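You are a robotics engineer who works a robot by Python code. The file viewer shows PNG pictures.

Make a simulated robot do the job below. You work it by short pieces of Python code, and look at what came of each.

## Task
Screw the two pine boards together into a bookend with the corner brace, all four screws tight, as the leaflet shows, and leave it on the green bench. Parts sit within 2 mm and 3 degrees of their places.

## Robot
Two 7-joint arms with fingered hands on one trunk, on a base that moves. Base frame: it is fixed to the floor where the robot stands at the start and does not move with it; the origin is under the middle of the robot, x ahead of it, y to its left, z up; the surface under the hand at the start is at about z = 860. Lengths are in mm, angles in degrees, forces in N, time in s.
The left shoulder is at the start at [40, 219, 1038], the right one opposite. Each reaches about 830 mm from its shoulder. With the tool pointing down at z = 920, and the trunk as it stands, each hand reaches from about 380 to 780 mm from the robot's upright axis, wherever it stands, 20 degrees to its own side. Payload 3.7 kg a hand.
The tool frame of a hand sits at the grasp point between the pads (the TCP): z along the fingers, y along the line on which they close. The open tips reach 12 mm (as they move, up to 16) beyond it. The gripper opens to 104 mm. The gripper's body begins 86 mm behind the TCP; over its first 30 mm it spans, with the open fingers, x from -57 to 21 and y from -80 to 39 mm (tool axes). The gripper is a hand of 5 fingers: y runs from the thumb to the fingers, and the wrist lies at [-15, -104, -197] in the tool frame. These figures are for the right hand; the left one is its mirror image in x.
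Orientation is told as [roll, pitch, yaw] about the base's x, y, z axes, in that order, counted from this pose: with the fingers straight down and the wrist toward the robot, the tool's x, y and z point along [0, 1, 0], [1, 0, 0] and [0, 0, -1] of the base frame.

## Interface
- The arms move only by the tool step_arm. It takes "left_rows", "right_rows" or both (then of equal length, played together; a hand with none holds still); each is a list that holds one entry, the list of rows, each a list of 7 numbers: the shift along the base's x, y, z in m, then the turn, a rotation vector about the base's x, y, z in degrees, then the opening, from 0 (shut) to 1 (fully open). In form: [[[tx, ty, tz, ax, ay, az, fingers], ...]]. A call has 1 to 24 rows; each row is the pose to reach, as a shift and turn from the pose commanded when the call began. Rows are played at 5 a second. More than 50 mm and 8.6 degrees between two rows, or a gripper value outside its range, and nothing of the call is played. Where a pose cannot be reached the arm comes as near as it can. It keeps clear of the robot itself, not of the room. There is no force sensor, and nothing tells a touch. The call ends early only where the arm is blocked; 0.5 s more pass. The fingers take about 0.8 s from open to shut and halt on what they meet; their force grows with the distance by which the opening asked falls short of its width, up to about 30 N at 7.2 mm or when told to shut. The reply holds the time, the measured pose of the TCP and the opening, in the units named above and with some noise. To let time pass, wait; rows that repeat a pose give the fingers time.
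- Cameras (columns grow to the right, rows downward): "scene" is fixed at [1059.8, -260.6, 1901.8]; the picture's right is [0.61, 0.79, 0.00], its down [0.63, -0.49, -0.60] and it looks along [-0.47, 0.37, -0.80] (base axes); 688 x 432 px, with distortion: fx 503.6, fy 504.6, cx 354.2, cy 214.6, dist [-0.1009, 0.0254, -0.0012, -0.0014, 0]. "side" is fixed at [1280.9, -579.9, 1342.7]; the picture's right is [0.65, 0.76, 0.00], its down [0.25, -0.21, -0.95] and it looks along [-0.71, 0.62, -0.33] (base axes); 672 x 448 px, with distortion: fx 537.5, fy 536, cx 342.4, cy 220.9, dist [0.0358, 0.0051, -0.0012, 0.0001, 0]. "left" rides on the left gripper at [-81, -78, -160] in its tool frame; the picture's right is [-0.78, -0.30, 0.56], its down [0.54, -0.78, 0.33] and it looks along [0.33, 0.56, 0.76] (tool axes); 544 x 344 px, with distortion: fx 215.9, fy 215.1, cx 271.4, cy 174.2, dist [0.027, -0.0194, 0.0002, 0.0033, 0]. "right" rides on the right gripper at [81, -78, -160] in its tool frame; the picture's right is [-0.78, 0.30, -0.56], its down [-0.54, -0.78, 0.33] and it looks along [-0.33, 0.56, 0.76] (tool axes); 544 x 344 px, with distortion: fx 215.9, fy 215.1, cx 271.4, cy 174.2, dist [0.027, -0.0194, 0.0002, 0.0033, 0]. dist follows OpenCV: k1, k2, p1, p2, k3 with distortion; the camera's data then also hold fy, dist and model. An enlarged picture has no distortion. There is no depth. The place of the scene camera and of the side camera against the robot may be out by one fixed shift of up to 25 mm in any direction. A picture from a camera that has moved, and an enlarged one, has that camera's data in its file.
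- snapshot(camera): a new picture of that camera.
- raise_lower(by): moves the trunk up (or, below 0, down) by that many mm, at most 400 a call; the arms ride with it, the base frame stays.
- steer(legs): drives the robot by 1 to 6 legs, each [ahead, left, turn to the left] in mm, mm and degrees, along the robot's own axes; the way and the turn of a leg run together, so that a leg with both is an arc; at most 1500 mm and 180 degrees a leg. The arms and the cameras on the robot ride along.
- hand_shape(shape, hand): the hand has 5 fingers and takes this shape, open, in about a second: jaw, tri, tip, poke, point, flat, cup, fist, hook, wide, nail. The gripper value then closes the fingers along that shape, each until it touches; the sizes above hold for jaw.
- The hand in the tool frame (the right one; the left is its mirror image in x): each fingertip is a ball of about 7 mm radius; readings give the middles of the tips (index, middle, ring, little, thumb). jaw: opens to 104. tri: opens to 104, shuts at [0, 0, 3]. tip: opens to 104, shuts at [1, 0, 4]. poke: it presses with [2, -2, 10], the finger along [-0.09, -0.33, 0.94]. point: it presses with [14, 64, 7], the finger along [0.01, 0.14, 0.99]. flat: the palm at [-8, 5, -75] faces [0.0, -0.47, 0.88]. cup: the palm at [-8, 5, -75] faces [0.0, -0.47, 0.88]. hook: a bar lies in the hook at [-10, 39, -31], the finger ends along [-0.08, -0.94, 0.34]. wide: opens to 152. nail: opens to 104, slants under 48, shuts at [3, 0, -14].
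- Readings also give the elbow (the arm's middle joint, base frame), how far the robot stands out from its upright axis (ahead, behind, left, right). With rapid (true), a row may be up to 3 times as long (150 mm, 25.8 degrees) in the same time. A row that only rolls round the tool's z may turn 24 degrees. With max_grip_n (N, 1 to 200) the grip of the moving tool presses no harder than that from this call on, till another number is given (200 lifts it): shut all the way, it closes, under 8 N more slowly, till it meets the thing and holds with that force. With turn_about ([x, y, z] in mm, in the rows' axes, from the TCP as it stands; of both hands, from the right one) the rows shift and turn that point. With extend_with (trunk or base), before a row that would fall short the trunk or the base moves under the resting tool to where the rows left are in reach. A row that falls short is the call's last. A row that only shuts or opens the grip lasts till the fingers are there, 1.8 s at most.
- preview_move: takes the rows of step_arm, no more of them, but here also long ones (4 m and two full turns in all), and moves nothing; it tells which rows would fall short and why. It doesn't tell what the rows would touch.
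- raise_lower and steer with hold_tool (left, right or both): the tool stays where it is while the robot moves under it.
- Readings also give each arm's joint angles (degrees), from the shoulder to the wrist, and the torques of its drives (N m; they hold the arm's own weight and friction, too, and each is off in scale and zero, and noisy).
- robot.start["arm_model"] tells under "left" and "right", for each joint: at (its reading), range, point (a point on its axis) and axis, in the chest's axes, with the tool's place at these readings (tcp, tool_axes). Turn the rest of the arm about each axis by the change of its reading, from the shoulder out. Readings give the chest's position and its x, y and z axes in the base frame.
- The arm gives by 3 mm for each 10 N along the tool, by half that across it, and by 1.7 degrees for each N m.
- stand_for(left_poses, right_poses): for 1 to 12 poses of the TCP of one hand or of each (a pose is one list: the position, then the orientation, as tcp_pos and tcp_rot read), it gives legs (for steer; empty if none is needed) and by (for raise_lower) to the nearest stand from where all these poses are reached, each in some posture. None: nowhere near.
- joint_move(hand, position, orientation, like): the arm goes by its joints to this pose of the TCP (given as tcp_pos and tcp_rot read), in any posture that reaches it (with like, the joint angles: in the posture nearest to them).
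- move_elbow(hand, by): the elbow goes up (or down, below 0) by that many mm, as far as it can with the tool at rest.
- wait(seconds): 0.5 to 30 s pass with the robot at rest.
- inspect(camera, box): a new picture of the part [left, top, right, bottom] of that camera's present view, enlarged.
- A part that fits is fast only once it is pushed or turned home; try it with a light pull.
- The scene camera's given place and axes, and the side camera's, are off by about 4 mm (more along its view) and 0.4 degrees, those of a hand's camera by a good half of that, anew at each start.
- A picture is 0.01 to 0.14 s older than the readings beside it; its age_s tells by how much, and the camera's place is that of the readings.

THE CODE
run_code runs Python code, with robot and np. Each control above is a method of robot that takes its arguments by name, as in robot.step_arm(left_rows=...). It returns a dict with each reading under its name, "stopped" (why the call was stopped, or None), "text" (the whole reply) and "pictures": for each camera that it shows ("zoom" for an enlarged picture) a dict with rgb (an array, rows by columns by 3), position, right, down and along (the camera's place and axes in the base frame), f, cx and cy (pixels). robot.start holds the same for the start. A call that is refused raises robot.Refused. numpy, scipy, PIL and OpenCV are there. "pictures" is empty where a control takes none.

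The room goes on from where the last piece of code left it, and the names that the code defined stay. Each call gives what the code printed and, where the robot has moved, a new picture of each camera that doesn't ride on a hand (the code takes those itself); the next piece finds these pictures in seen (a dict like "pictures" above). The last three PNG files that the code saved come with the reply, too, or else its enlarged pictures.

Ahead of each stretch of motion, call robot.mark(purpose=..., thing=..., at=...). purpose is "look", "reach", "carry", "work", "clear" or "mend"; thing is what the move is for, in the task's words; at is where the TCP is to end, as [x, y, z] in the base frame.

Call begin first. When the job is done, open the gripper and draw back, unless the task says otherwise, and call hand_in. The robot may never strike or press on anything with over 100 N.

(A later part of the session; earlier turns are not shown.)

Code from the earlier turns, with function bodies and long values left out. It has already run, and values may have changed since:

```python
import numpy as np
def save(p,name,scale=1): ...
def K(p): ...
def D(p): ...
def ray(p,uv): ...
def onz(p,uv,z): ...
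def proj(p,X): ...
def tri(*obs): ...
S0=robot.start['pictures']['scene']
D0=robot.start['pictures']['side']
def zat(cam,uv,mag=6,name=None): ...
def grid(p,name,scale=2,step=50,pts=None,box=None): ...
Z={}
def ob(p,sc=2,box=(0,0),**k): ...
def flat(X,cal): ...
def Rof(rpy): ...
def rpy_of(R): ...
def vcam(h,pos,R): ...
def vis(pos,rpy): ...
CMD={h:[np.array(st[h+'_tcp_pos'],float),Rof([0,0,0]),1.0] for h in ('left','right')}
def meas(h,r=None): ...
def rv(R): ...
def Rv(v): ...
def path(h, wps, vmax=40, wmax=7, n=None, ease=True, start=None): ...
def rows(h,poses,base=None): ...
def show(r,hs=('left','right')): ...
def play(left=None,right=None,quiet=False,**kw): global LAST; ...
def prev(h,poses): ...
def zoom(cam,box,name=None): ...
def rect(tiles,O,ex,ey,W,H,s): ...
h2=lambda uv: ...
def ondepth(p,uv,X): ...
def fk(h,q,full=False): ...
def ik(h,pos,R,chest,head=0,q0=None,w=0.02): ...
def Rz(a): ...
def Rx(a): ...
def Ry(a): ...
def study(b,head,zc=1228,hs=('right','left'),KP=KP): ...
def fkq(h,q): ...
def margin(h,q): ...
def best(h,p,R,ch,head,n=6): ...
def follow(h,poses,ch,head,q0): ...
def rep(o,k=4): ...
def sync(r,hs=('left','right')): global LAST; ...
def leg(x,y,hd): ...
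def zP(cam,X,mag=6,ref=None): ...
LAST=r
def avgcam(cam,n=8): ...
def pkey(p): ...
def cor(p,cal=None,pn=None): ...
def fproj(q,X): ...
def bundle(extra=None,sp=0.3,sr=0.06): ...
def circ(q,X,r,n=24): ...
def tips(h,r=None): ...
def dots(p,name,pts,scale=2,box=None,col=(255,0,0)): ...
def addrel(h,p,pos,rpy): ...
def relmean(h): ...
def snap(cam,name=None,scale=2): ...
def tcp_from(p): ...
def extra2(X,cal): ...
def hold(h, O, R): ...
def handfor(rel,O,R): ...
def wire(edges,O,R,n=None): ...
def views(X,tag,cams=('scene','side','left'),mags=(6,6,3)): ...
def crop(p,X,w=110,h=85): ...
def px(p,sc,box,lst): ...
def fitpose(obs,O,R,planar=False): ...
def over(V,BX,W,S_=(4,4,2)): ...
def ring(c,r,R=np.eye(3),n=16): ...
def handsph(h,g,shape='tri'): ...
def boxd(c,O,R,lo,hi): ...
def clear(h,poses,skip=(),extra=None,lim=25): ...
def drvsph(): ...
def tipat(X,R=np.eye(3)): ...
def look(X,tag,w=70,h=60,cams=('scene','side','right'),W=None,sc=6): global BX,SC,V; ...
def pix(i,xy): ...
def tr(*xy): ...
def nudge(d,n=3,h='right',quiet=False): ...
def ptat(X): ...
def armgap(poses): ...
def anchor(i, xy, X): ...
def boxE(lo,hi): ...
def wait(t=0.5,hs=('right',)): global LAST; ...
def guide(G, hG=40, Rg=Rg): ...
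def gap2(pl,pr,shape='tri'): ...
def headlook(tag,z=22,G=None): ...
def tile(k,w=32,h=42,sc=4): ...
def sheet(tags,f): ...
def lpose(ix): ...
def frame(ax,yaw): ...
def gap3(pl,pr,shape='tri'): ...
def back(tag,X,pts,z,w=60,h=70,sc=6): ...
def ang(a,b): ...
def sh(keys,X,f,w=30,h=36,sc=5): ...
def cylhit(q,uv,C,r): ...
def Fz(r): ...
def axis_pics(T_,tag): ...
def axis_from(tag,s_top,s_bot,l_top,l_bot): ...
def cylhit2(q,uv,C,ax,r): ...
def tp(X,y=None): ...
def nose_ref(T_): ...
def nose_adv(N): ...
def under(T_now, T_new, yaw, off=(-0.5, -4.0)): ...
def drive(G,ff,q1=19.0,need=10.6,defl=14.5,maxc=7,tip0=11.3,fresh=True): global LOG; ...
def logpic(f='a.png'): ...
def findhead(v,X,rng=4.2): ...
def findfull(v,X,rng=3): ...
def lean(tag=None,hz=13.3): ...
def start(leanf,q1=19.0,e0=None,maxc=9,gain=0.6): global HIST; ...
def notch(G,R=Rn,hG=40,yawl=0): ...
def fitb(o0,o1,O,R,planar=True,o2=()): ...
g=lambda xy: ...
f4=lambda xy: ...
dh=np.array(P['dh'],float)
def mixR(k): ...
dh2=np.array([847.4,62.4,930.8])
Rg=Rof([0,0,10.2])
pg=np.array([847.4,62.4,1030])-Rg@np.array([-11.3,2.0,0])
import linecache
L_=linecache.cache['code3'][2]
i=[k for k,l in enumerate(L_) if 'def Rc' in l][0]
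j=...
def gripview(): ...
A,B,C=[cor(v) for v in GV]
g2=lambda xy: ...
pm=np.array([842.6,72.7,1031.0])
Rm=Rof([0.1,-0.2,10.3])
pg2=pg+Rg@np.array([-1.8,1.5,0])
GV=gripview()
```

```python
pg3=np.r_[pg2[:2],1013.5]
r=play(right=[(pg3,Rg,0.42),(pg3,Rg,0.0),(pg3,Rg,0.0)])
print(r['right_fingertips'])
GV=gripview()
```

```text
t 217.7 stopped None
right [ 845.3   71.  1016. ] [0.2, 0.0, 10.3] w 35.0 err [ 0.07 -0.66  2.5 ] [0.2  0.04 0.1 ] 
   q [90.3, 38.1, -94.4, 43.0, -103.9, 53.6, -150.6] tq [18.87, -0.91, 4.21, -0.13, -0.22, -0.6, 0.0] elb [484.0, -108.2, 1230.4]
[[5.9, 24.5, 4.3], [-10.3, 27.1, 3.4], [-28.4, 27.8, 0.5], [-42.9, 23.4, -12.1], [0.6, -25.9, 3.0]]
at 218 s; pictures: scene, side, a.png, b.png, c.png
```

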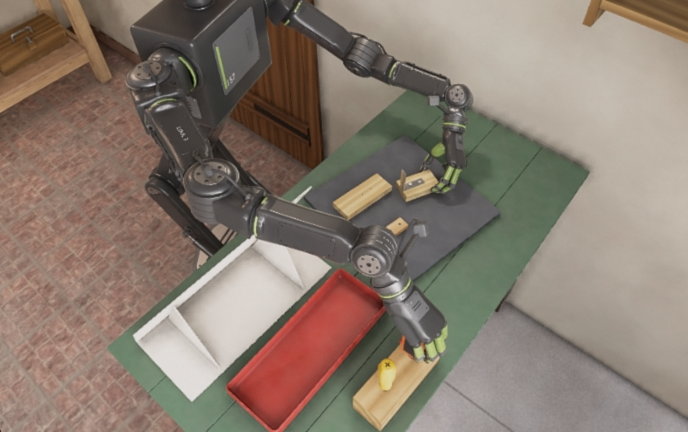

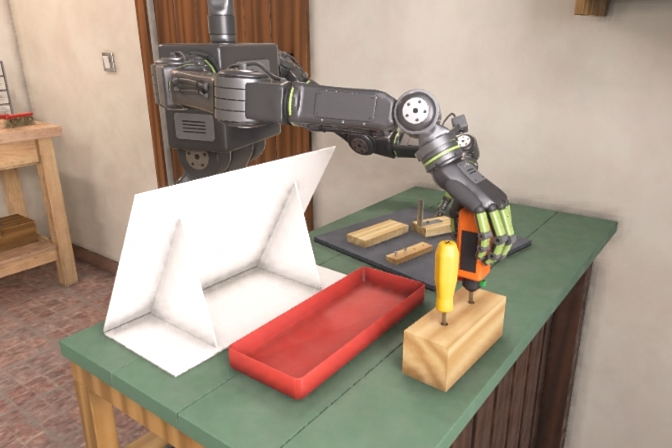

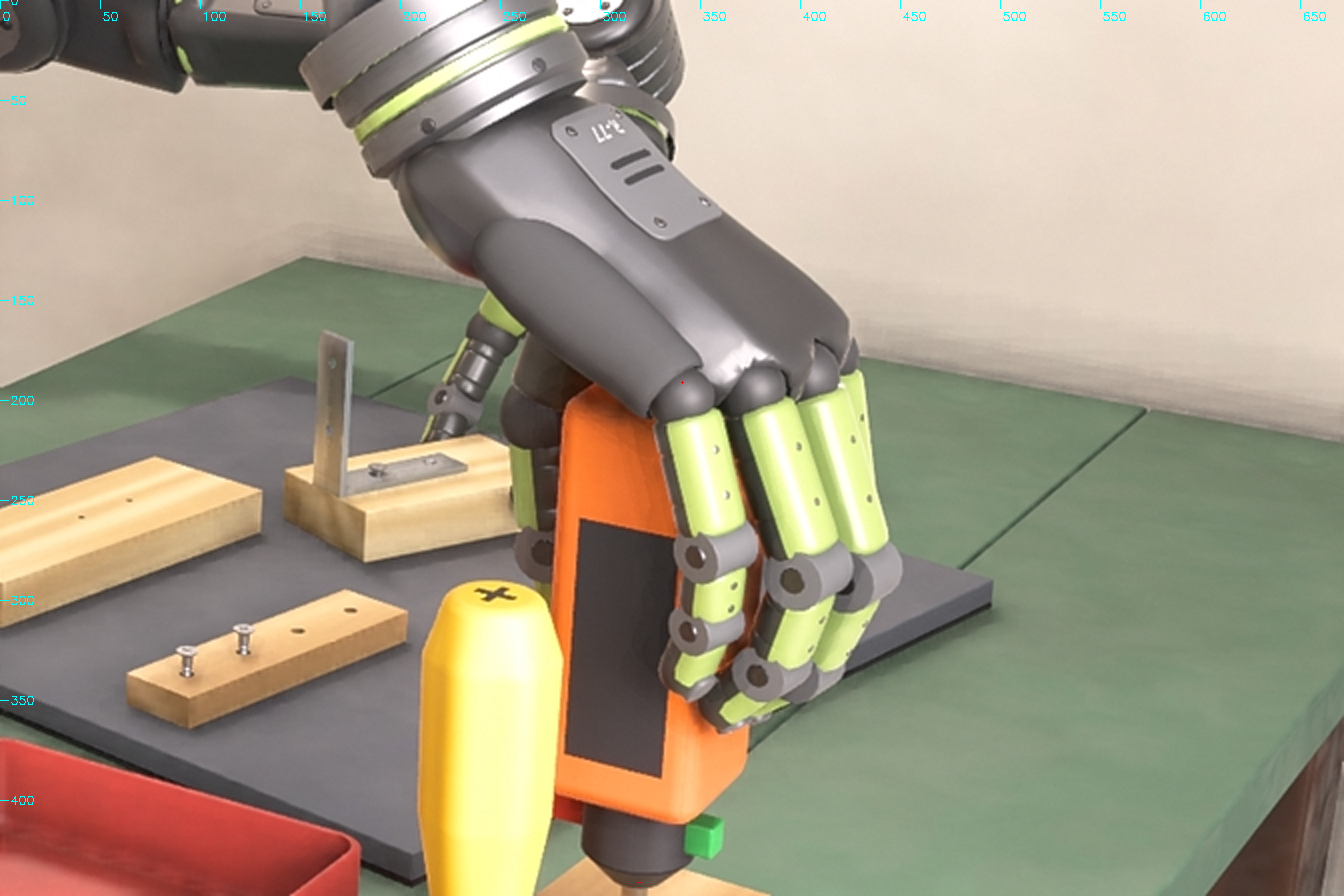

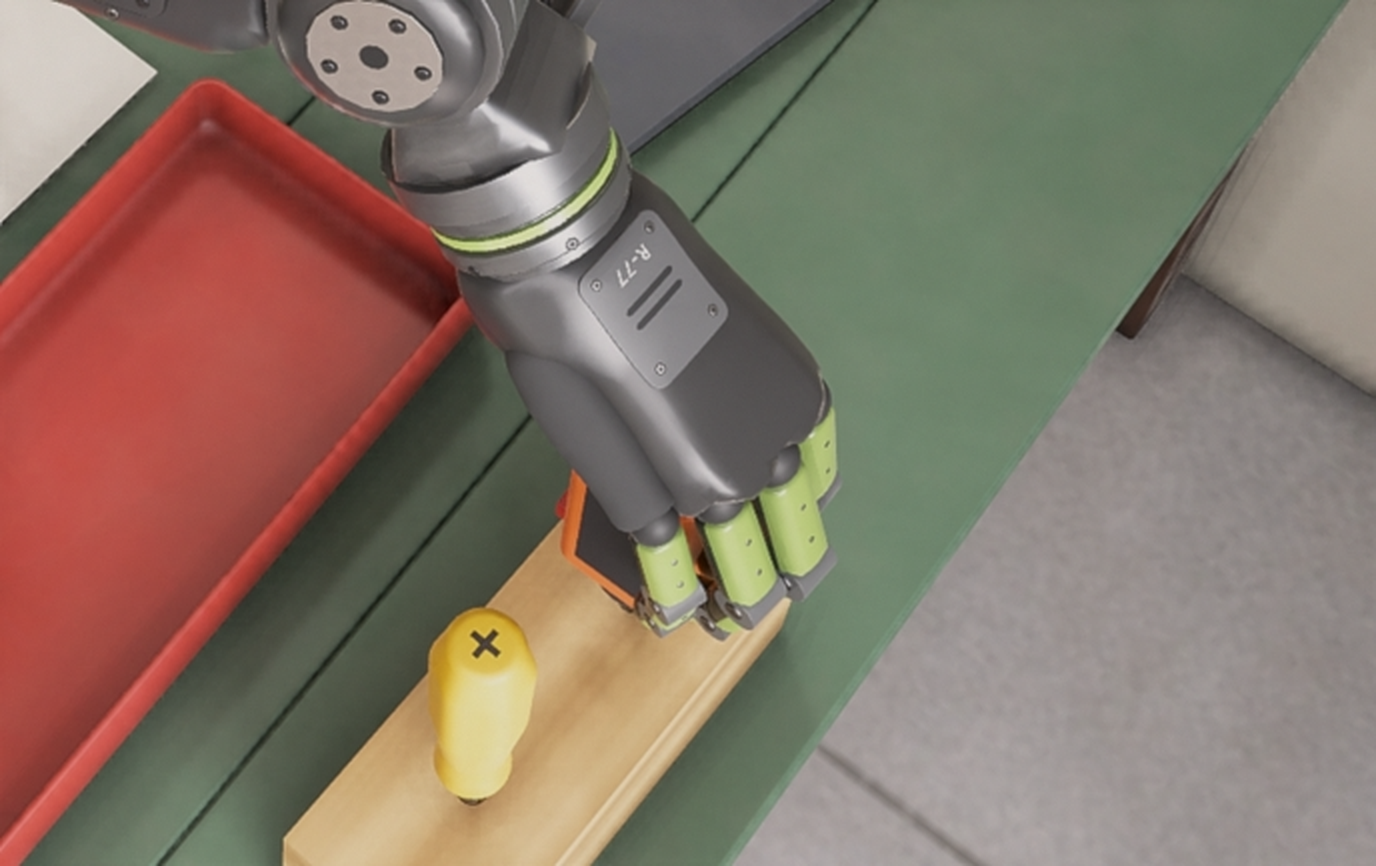

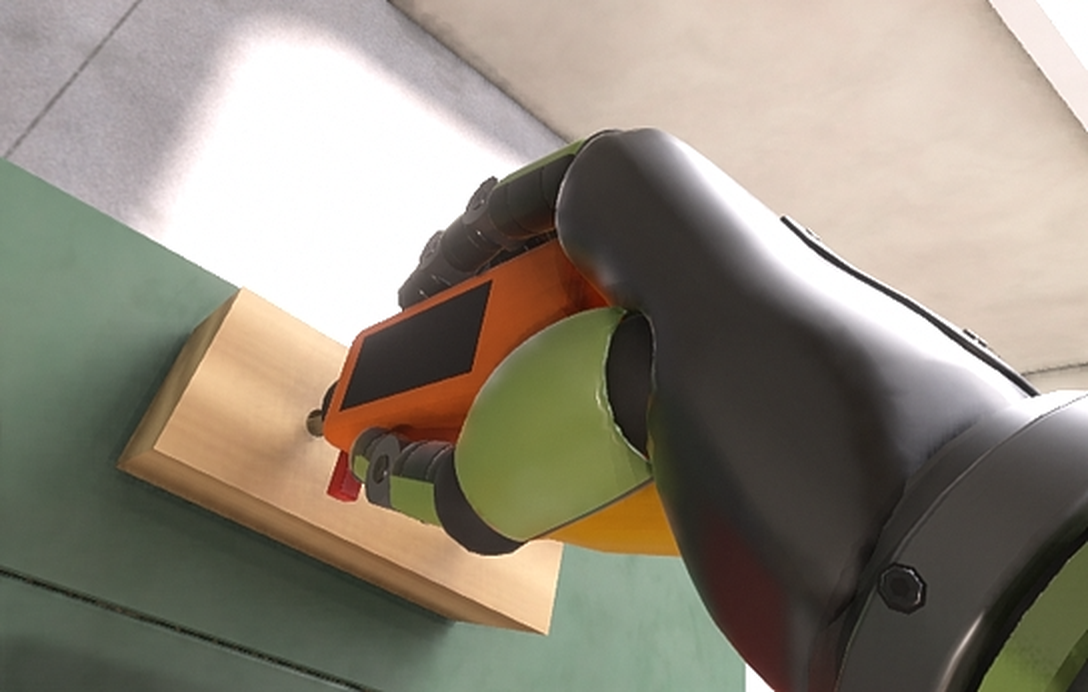

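```python
Lq=cor(Z['rgleft'])
c2=[onz(Lq,g2(u),897.4) for u in [(446,556),(471,578),(448,578),(469,556)]];c1=[onz(Lq,g2(u),900) for u in [(634,499),(637,525),(620,510),(650,514)]]
print(ang(c2[0],c2[1]),ang(c2[2],c2[3]),ang(c1[0],c1[1]),ang(c1[2],c1[3]),np.mean(c1,0),np.mean(c2,0))
axd=np.array([np.tan(np.radians(-0.6)),0,1]);axd/=np.linalg.norm(axd)
relD=hold('right',np.array([847.8,62.4,865.5]),frame(axd,11));print(relD[0])
HS1=np.array([492.6,377.9,900.0])
pu=CMD['right'][0];Ru=CMD['right'][1]
up=path('right',[(pu+[0,0,84],Ru,0)],vmax=26)
W_=[(*tipat([800,105,962],Rz(12)),0),(*tipat([620,300,960],Rz(15)),0),(*tipat(HS1+[25,6,32],Rz(15)),0),(*tipat(HS1+[0,0,7],Rz(15)),0)]
pr=up+path('right',W_,start=up[-1],vmax=42)
print(len(up),len(pr));clear('right',pr,extra=drvsph(),lim=40,skip=('block',));gap2([CMD['left']],pr);_=prev('right',pr)
```

```text
(12.3, 4.9) (17.0, 5.1) (55.1, 4.6) (51.8, 4.5) [492.92 378.05 900.  ] [499.24 405.61 897.4 ]
[ -9.57   0.89 148.  ]
5 19
clearance right {'table': (8.1, 0, [-9.568979502956928, 0.8833719592528934, 147.00005483063447]), 'yellow': (29.2, 0, [-43.0, 16.0, -29.0]), 'brace': (21.9, 18, [-9.533746032709674, 0.6875525644914809, 128.00109661268974]), 'short': (11.8, 18, [-9.568979502956928, 0.8833719592528934, 147.00005483063447]), 'mat': (32.2, 18, [-9.568979502956928, 0.8833719592528934, 147.00005483063447])}
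gap (np.float64(46.8), 16, (np.int64(10), np.int64(25)))
every row is in reach
right fingertips at the last pose, as now bent (base frame): [[512.0, 399.0, 1052.0], [519.0, 383.0, 1052.0], [524.0, 367.0, 1056.0], [523.0, 351.0, 1068.0], [464.0, 382.0, 1054.0]]
at 218 s; pictures: scene, side
```

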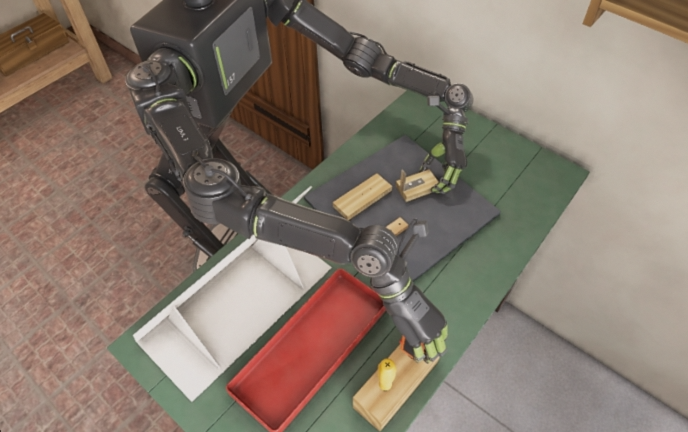

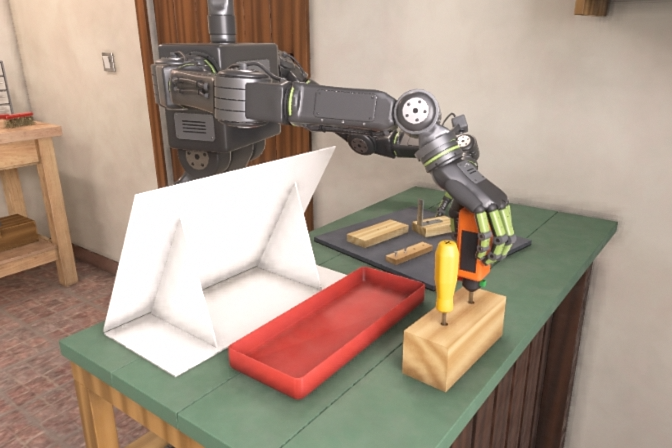

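```python
YD=-12
W_=[(*tipat([800,105,962],Rz(9)),0),(*tipat([620,300,960],Rz(-3)),0),(*tipat(HS1+[25,6,32],Rz(YD)),0),(*tipat(HS1+[0,0,7],Rz(YD)),0)]
pr=up+path('right',W_,start=up[-1],vmax=42)
clear('right',pr,extra=drvsph(),lim=40,skip=('block',));gap2([CMD['left']],pr);r=prev('right',pr)
if 'every row is in reach' in r['text']:
    robot.mark(purpose='carry',thing='cordless screwdriver to the first screw, still proud',at=[float(v) for v in pr[-1][0]])
    r=play(right=pr)
    look(HS1+[0,0,4],'s1b',w=60,h=60,cams=('scene','side','left'))
```

```text
clearance right {'table': (8.1, 0, [-9.568979502956928, 0.8833719592528934, 147.00005483063447]), 'yellow': (29.2, 0, [-43.0, 16.0, -29.0]), 'brace': (21.9, 18, [-9.533746032709674, 0.6875525644914809, 128.00109661268974]), 'short': (11.8, 18, [-9.568979502956928, 0.8833719592528934, 147.00005483063447]), 'mat': (32.2, 18, [-9.568979502956928, 0.8833719592528934, 147.00005483063447])}
gap (np.float64(46.7), 16, (np.int64(10), np.int64(25)))
every row is in reach
right fingertips at the last pose, as now bent (base frame): [[520.0, 388.0, 1052.0], [518.0, 370.0, 1052.0], [515.0, 354.0, 1056.0], [507.0, 340.0, 1068.0], [469.0, 394.0, 1054.0]]
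t 222.6 stopped None
right [ 494.9  388.2 1057.2] [0.2, 0.6, -12.5] w 33.6 err [-0.38  1.37  2.18] [ 0.09 -0.01  0.3 ] 
   q [99.7, -2.2, -98.1, 71.8, -111.8, 99.6, -67.3] tq [18.89, 1.46, 5.58, -0.77, -0.95, 0.43, -0.05] elb [428.5, 100.2, 1279.3]
at 223 s; pictures: scene, side, a.png, b.png, c.png
```

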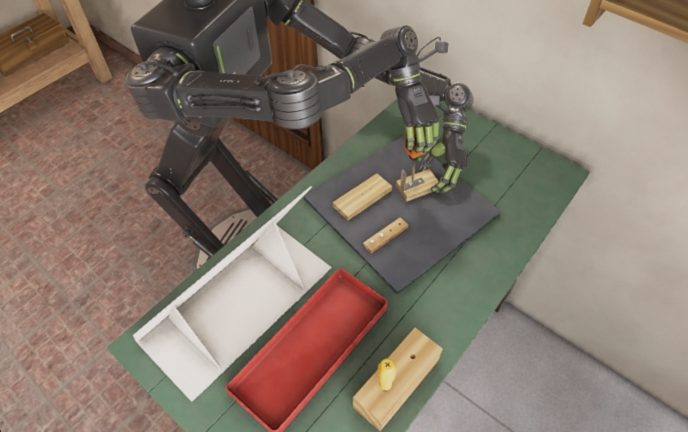

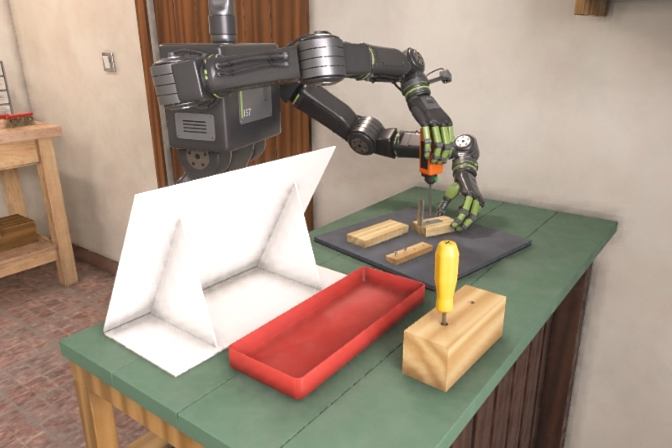

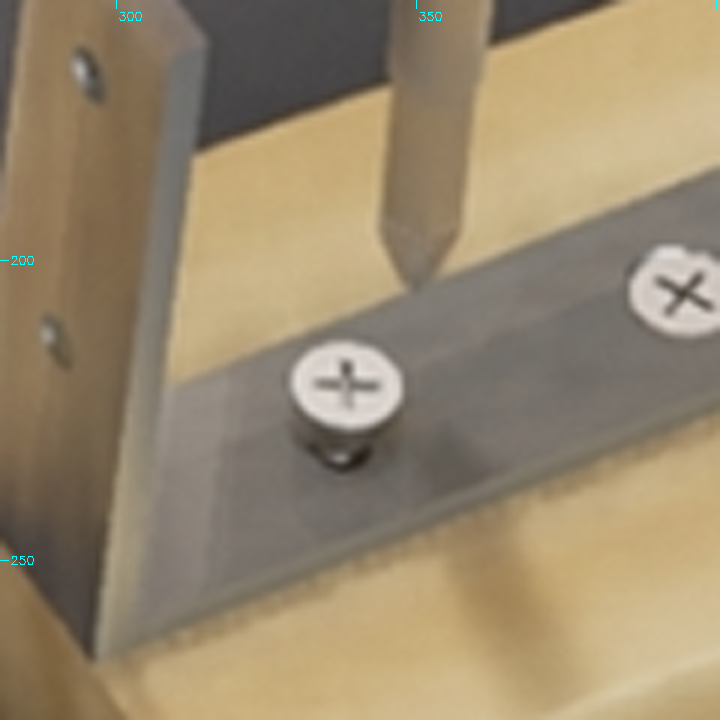

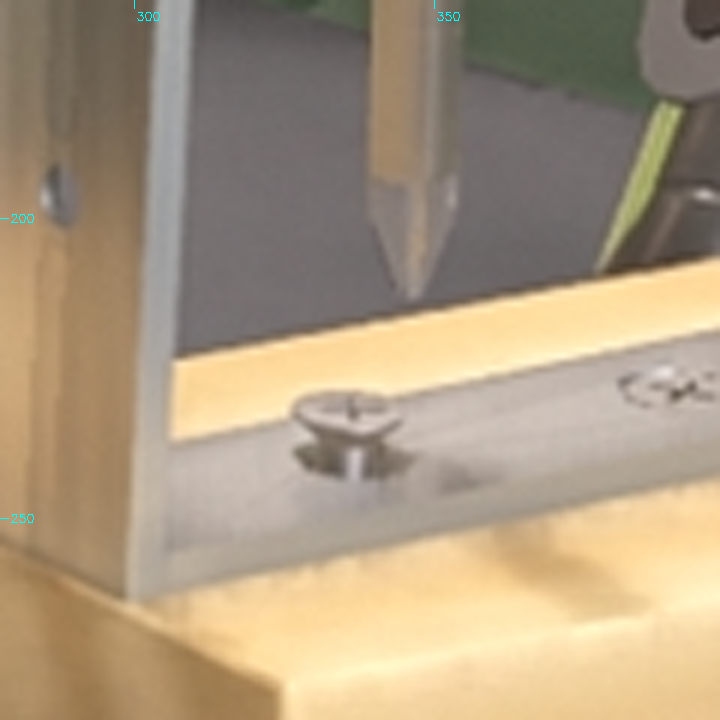

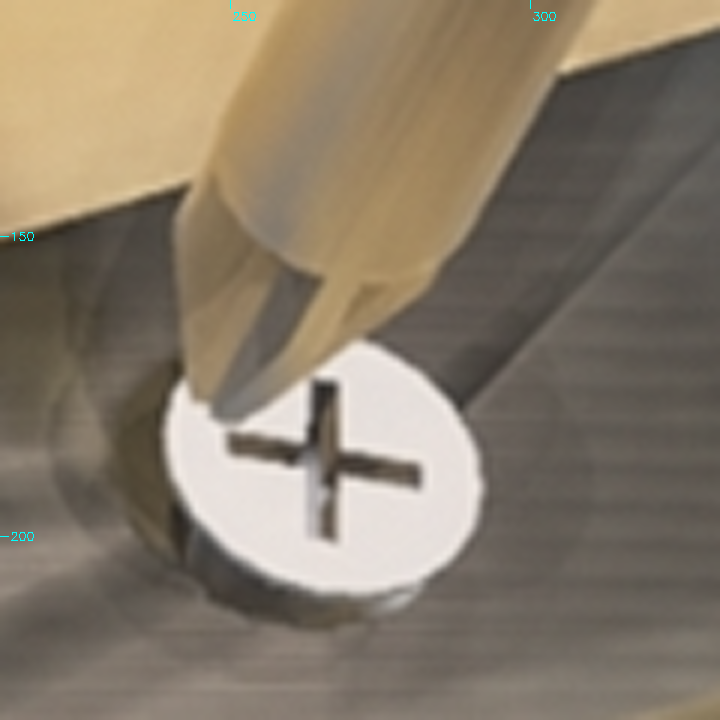

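```python
def rel(h0,h1,h2,t0,t1,t2):
    H_,r1=tr(h0,h1,h2);qs=[anchor(i,xy,H_)[0] for i,xy in enumerate((h0,h1,h2)) if xy is not None]
    T_,r2=tri(*[(q,pix(i,xy)) for q,(i,xy) in zip(qs,[(i,xy) for i,(xy,hh) in enumerate(zip((t0,t1,t2),(h0,h1,h2))) if hh is not None]) if xy is not None]);print('head',H_,r1,'tip',T_,r2,'d',T_-H_);return H_,T_
H_,T_=rel((346,384),(346,409),(323,461),(417,292),(412,300),(217,408))
a=zP('side',T_+[0,0,84],6,D0);b=zP('left',T_+[0,0,84],3)
dots(a,'a.png',proj(cor(a),np.array([T_+[0,0,84.3]])),scale=4,box=(276,164,396,284));dots(b,'b.png',proj(cor(b),np.array([T_+[0,0,84.3]])),scale=2)
```

```text
head [491.6  377.96 900.6 ] [0.4, 0.4, 0.8] tip [491.97 383.61 907.15] [0.1, 0.2, 0.2] d [0.36 5.65 6.55]
at 223 s; pictures: a.png, b.png
```

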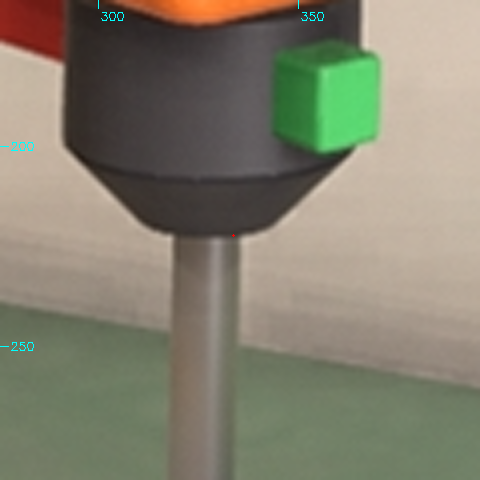

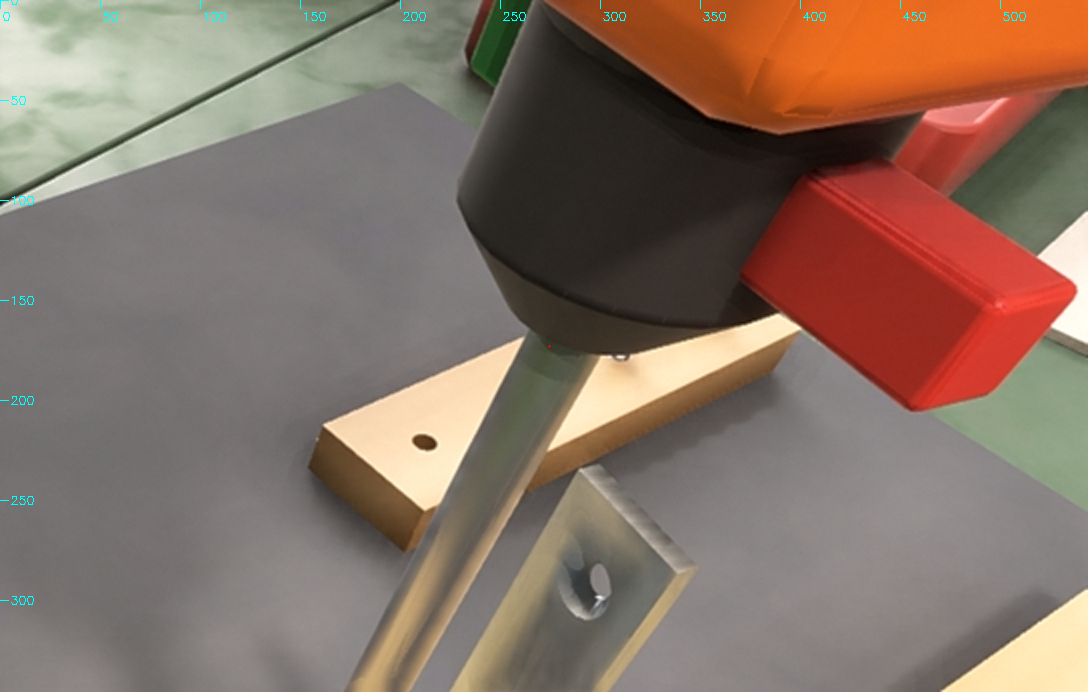

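```python
axd=np.array([np.tan(np.radians(-0.3)),np.tan(np.radians(-2.3)),1]);axd/=np.linalg.norm(axd)
HS1=H_.copy();relD=hold('right',T_,frame(axd,YD));print(relD[0])
pa,Ra=tipat(HS1+[0,0,3.5],Rz(YD));pb,Rb=tipat(HS1+[0,0,0.8],Rz(YD))
r=play(right=[(pa,Ra,0),(pb,Rb,0)])
look(HS1+[0,0,4],'s1b',w=60,h=60,cams=('scene','side','left'))
```

```text
[ -4.14  -0.99 147.88]
t 223.6 stopped None
right [ 495.9  388.2 1051.4] [-2.1, 0.6, -13.0] w 33.6 err [0.21 1.09 2.4 ] [ 0.15  0.2  -0.18] 
   q [99.2, -3.9, -98.8, 68.7, -111.2, 100.5, -69.1] tq [18.54, 1.42, 5.23, -0.78, -1.0, 0.43, 0.0] elb [418.2, 108.8, 1275.0]
at 224 s; pictures: scene, side, a.png, b.png, c.png
```

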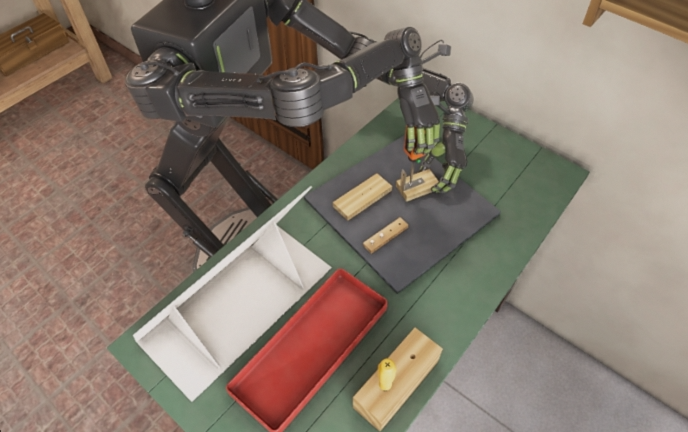

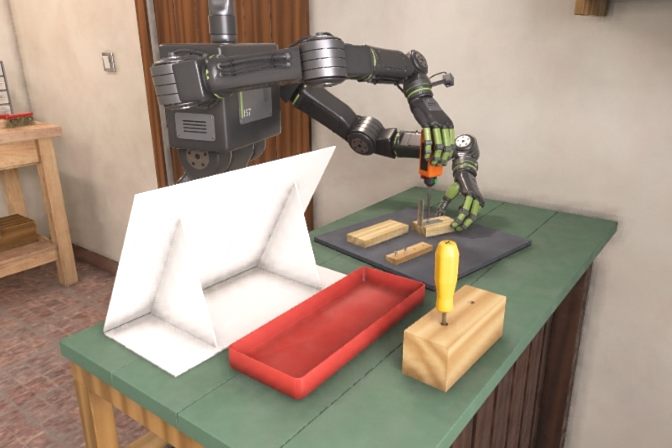

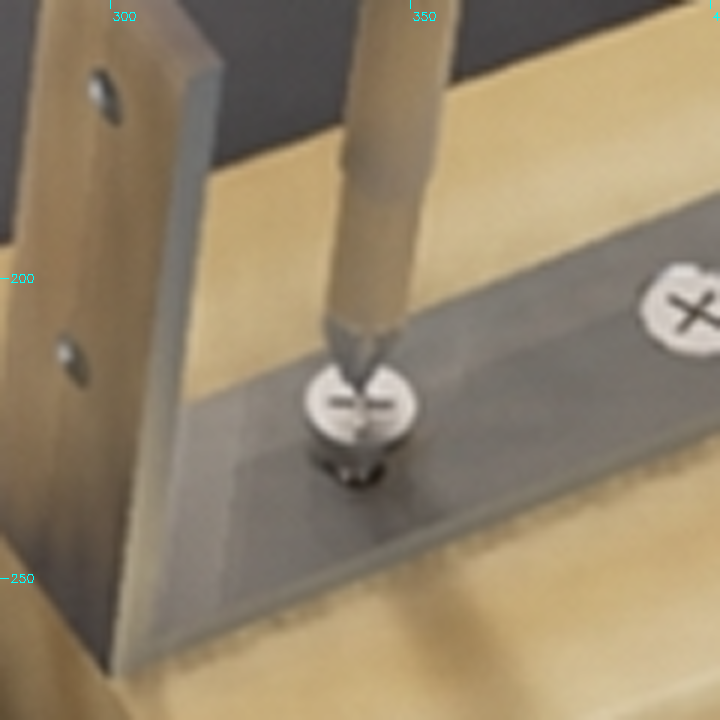

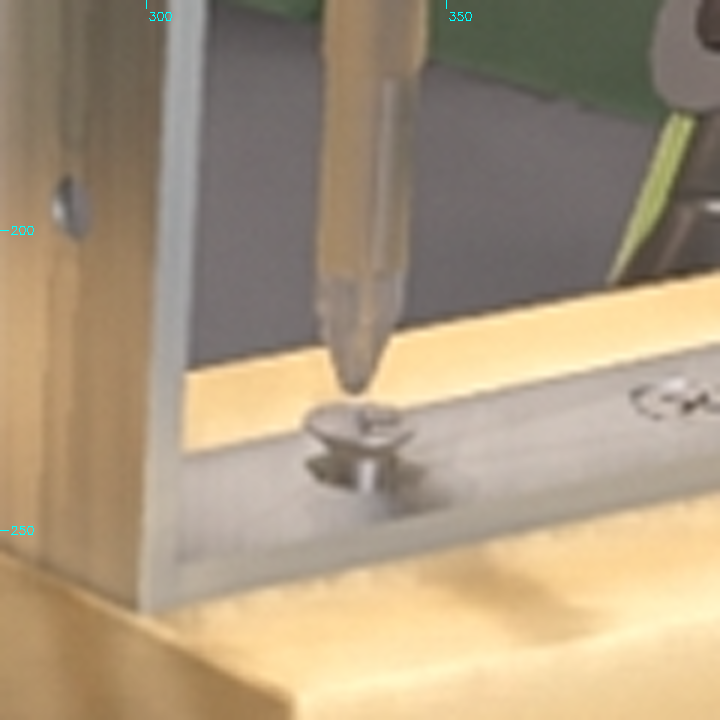

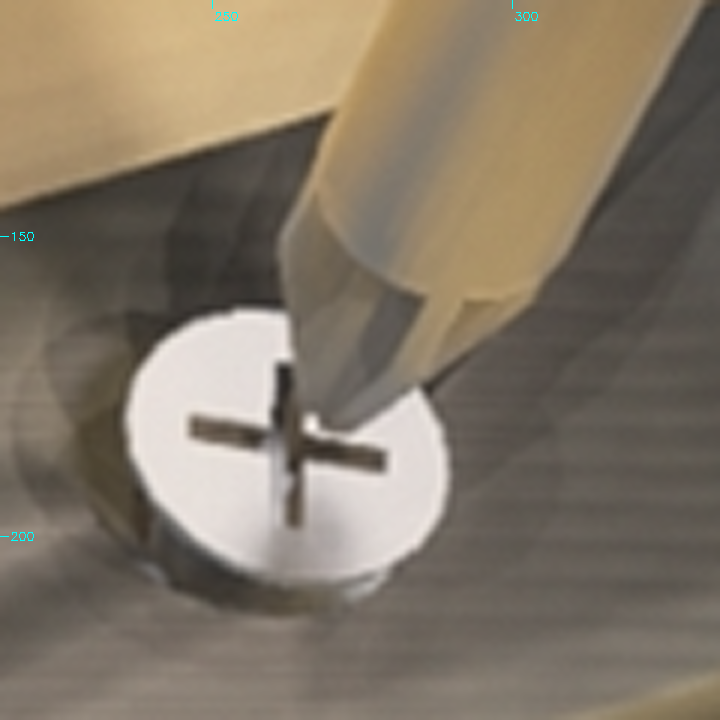

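```python
robot.mark(purpose='work',thing='tighten the first screw',at=[float(v) for v in pb+[0,0,-10]])
ps=pb+[0.2,0.2,-4.4]
r=play(right=[(ps,Rb,0)]);print(Fz(r))
look(HS1+[0,0,4],'s1c',w=60,h=60,cams=('scene','side','left'))
```

```text
t 224.2 stopped None
right [ 496.2  386.5 1049.1] [-2.1, 0.6, -13.0] w 33.6 err [ 0.31 -0.81  4.5 ] [ 0.15  0.2  -0.18] 
   q [98.9, -4.0, -99.0, 68.8, -111.4, 100.3, -68.8] tq [18.55, 0.18, 5.08, -0.59, -0.85, 0.41, -0.01] elb [421.4, 107.1, 1276.1]
1.0
at 224 s; pictures: scene, side, a.png, b.png, c.png
```

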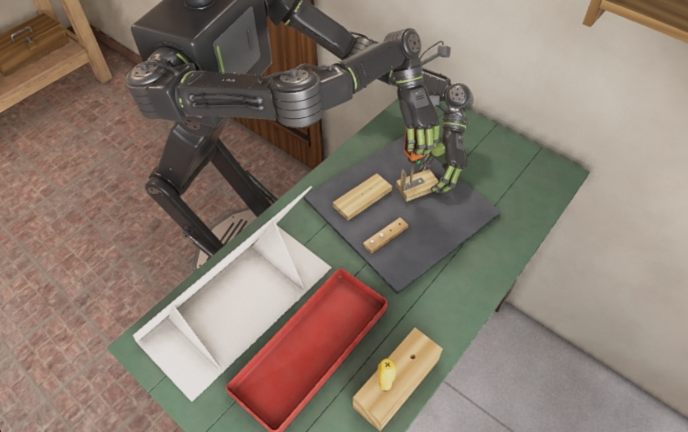

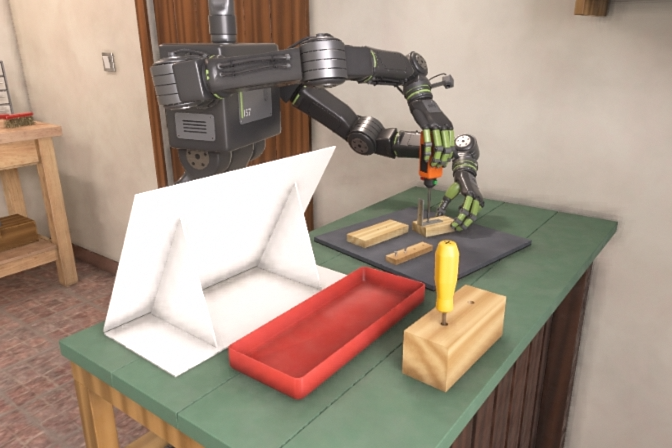

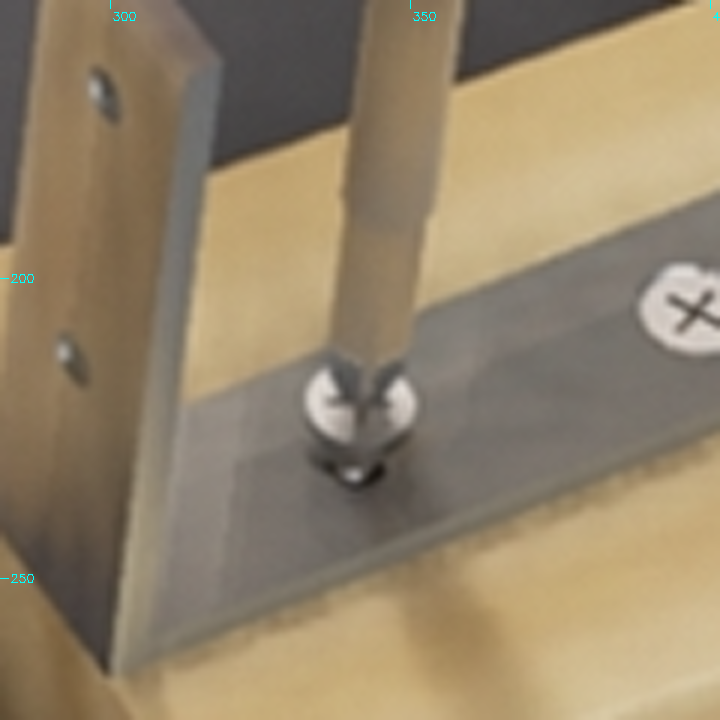

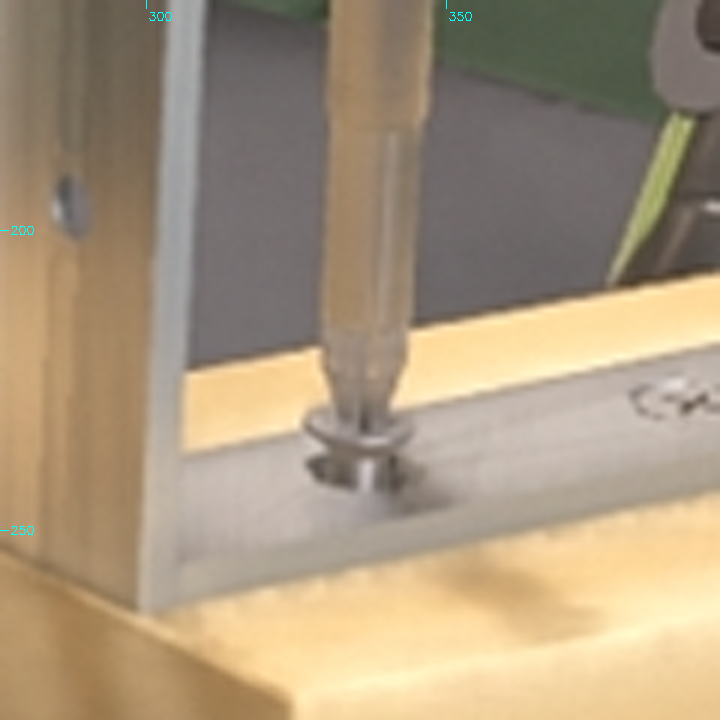

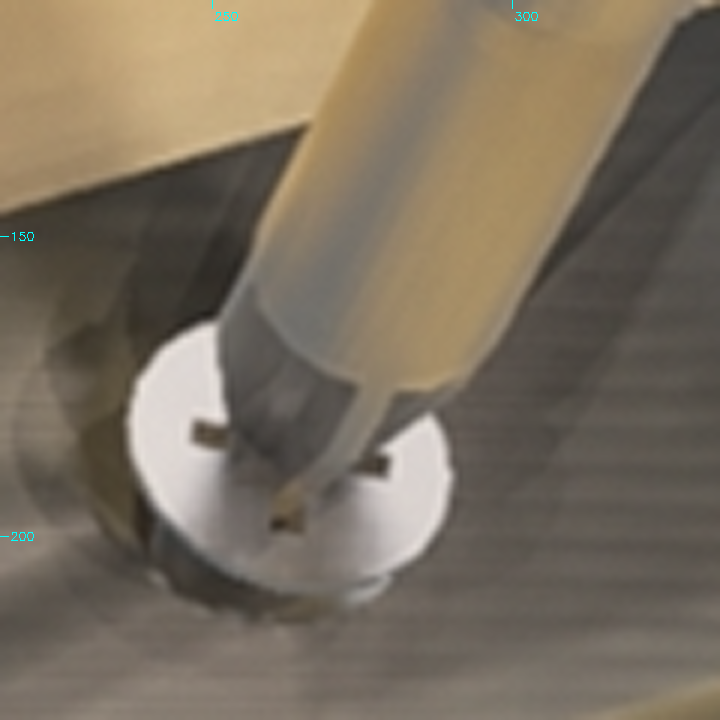

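```python
N=nose_ref(HS1+[0,0,-2.3])
rows_=[(ps+[0,0,-z],Rb,0) for z in (5,10.5,12,13)]
r=play(right=rows_,quiet=True);adv,sc_,a=nose_adv(N)
print('t',r['time_s'],'F',Fz(r),'adv',round(adv,2),round(sc_,2),r['right_tcp_pos'],r['right_tcp_rot'],r['right_joint torques'],r['right_fingertips'])
look(HS1+[0,0,4],'s1d',w=60,h=60,cams=('scene','side','left'))
```

```text
t 225.2 F 23.4 adv 2.0 0.92 [495.8, 388.6, 1043.8] [-1.7, 0.2, -12.7] [8.01, 0.3, 0.74, -0.05, 0.91, -0.04, 0.04] [[7.3, 23.0, 3.1], [-11.1, 26.0, 3.4], [-26.3, 29.9, -0.2], [-42.9, 23.4, -12.1], [-5.4, -26.9, 1.9]]
at 226 s; pictures: scene, side, a.png, b.png, c.png
```

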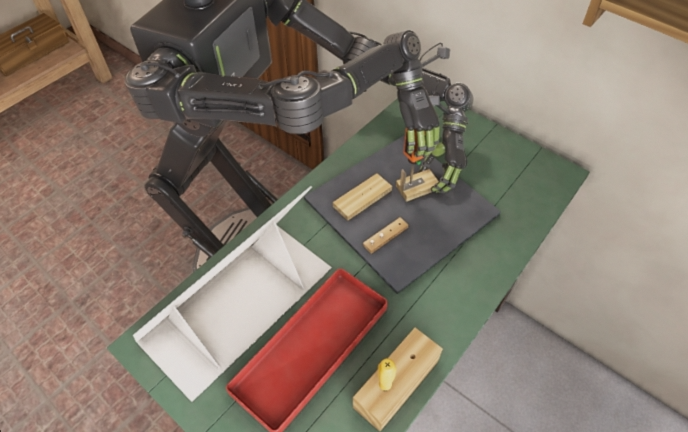

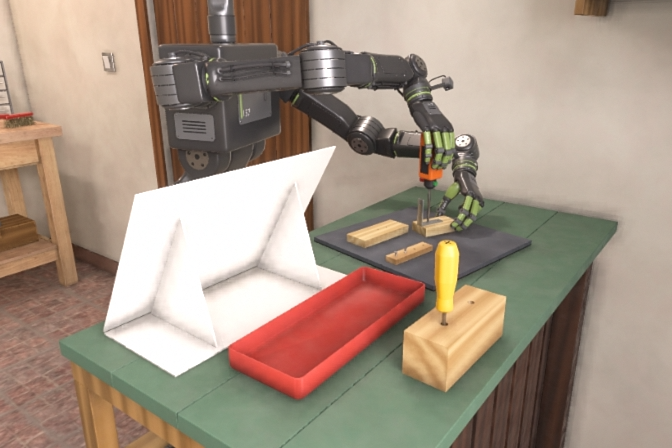

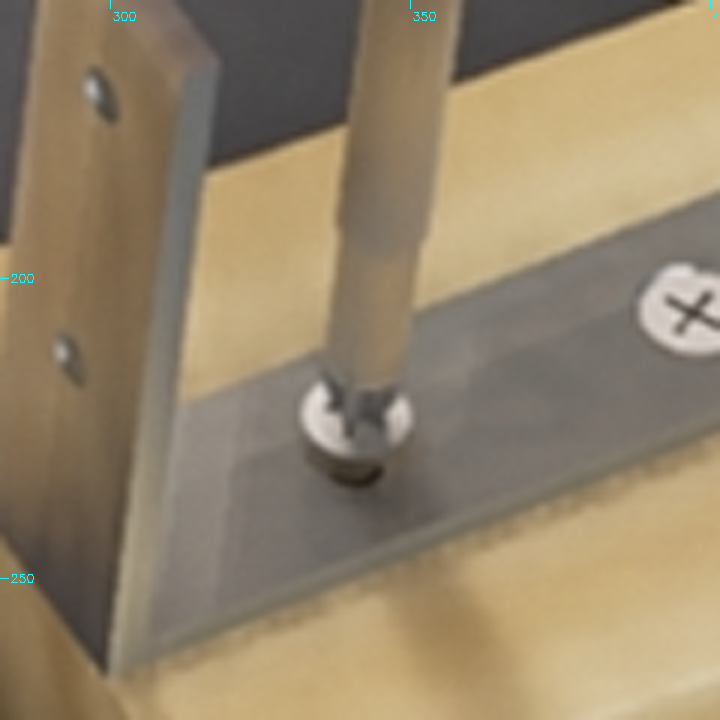

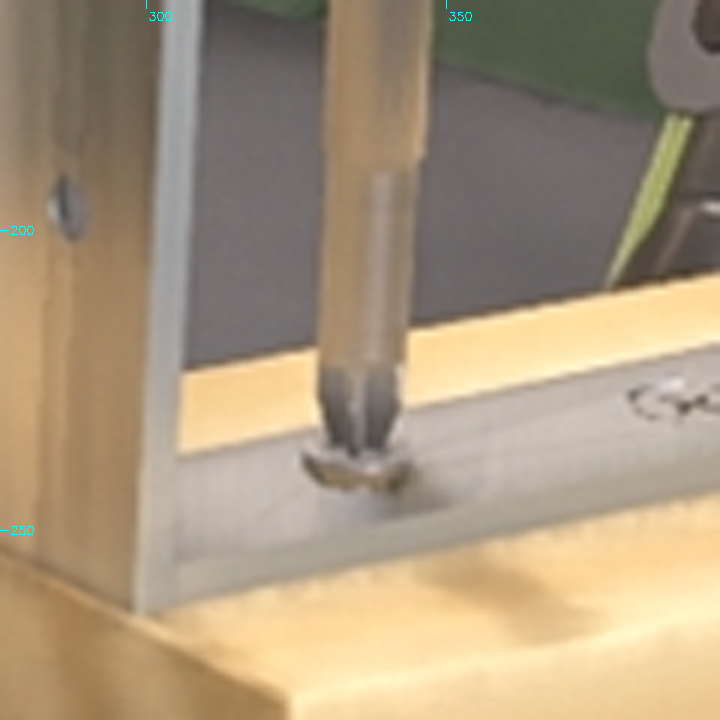

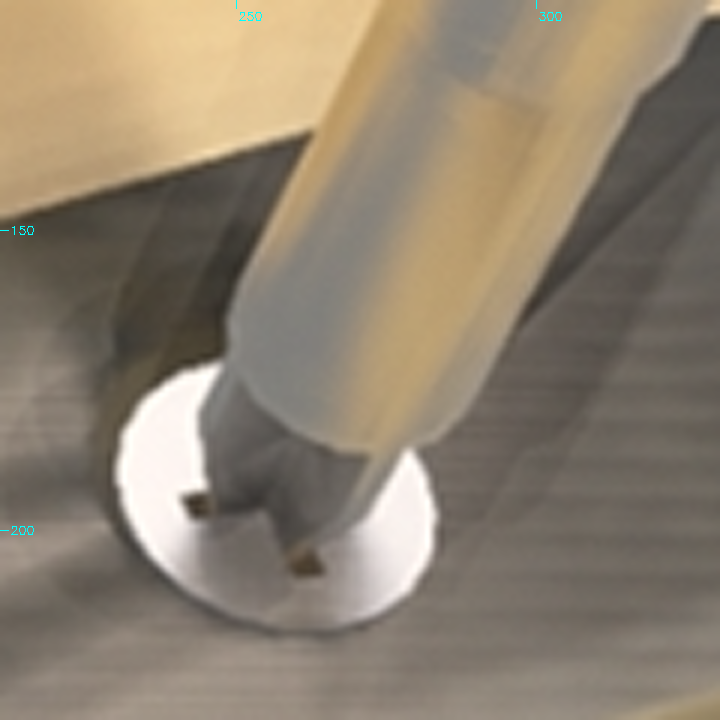

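```python
r=play(right=[(ps+[0,0,-z],Rb,0) for z in (15.5,16.5)],quiet=True);adv,sc_,a=nose_adv(N)
print('t',r['time_s'],'F',Fz(r),'adv',round(adv,2),round(sc_,2),r['right_tcp_pos'],r['right_tcp_rot'],r['right_joint torques'],r['right_fingertips'])
look(HS1+[0,0,4],'s1d',w=60,h=60,cams=('scene','side','left'))
```

```text
t 227.2 F 26.0 adv 3.51 0.87 [495.1, 388.8, 1042.5] [-1.7, 0.4, -12.1] [6.79, 1.62, 0.09, -0.06, 0.98, 0.22, 0.26] [[6.9, 20.3, 3.3], [-10.3, 26.5, 2.5], [-27.0, 31.2, 0.3], [-42.9, 23.4, -12.1], [-7.1, -27.0, 2.0]]
at 228 s; pictures: scene, side, a.png, b.png, c.png
```

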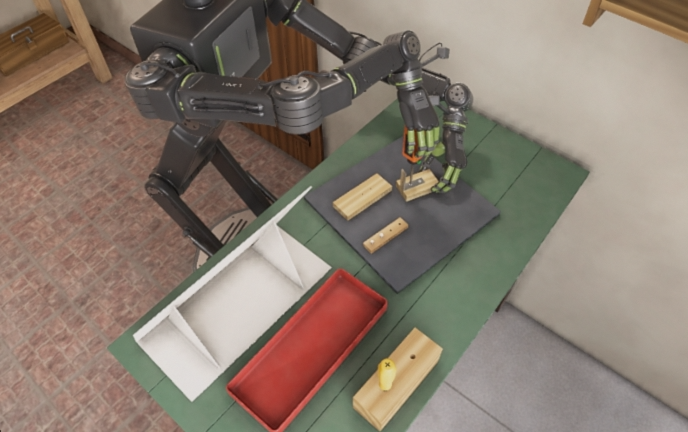

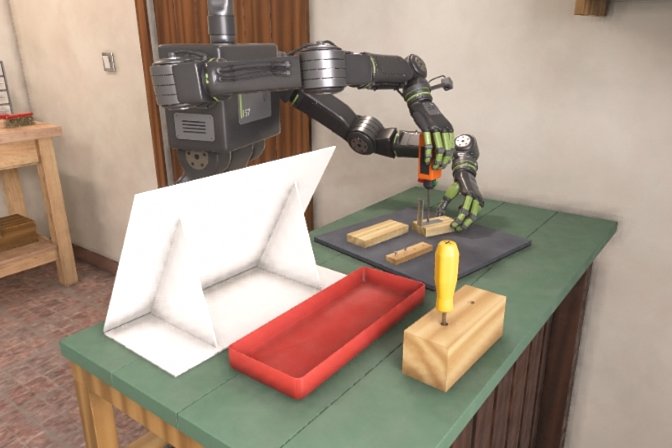

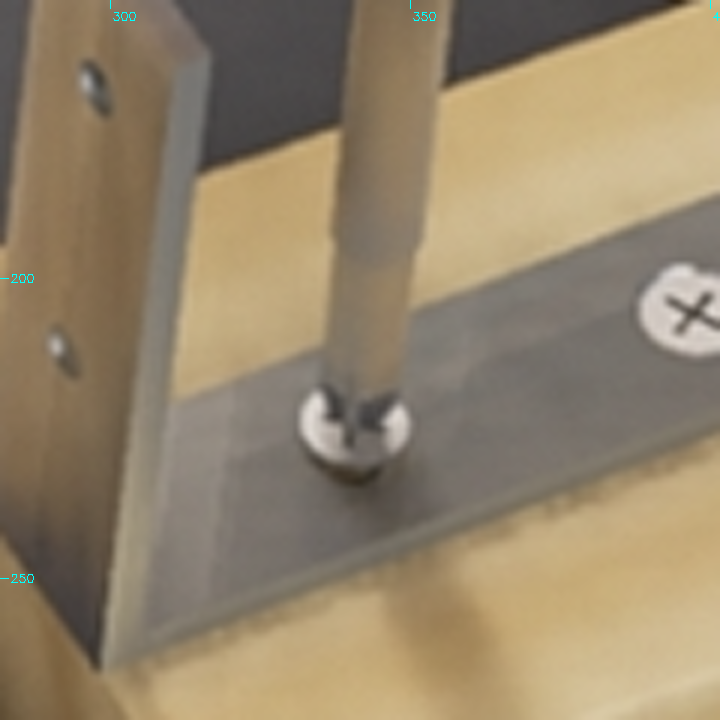

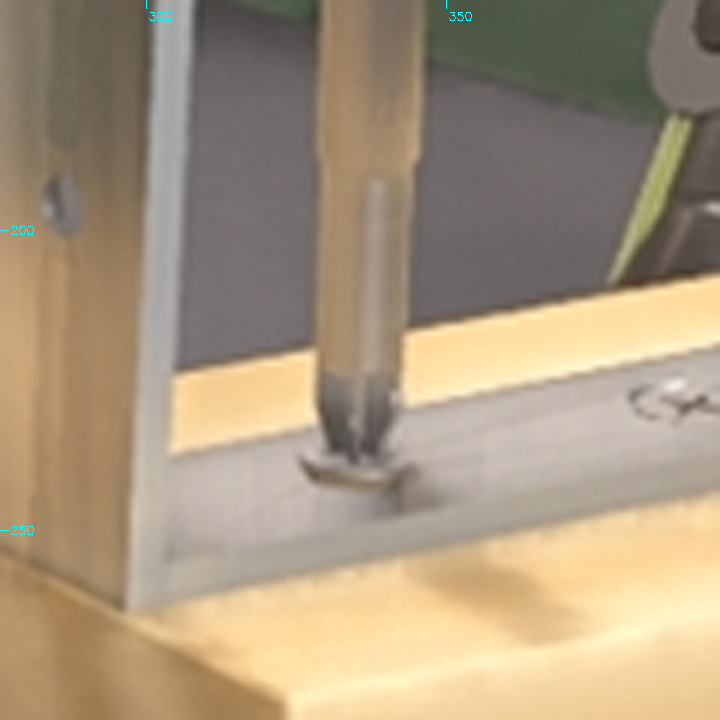

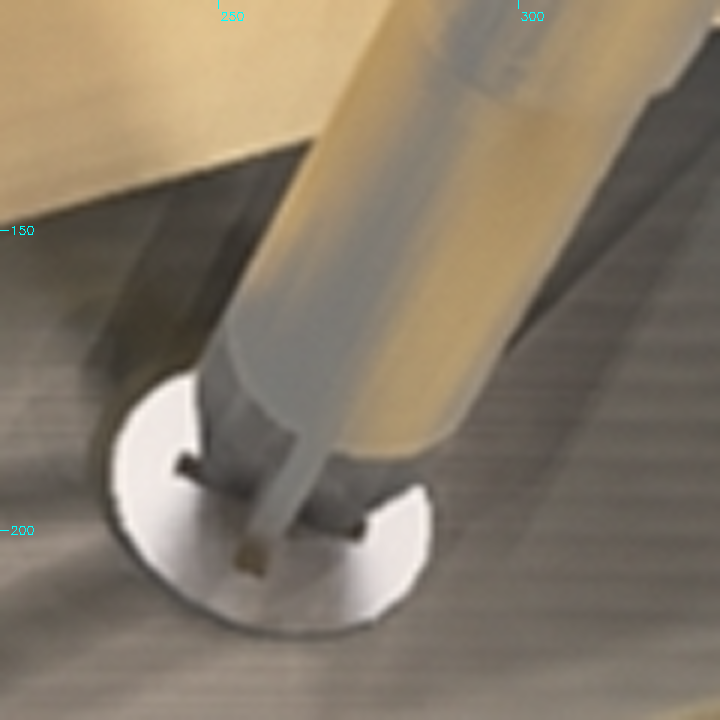

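```python
look(HS1+[3,13,-2],'s1e',w=70,h=45,cams=('scene','side','left'))
v=zP('left',HS1+[3,13,-2],4);save(v,'c.png',2)
print(nose_adv(N)[:2])
```

```text
(np.float64(3.4708969301408494), 0.8562716245651245)
at 228 s; pictures: a.png, b.png, c.png
```

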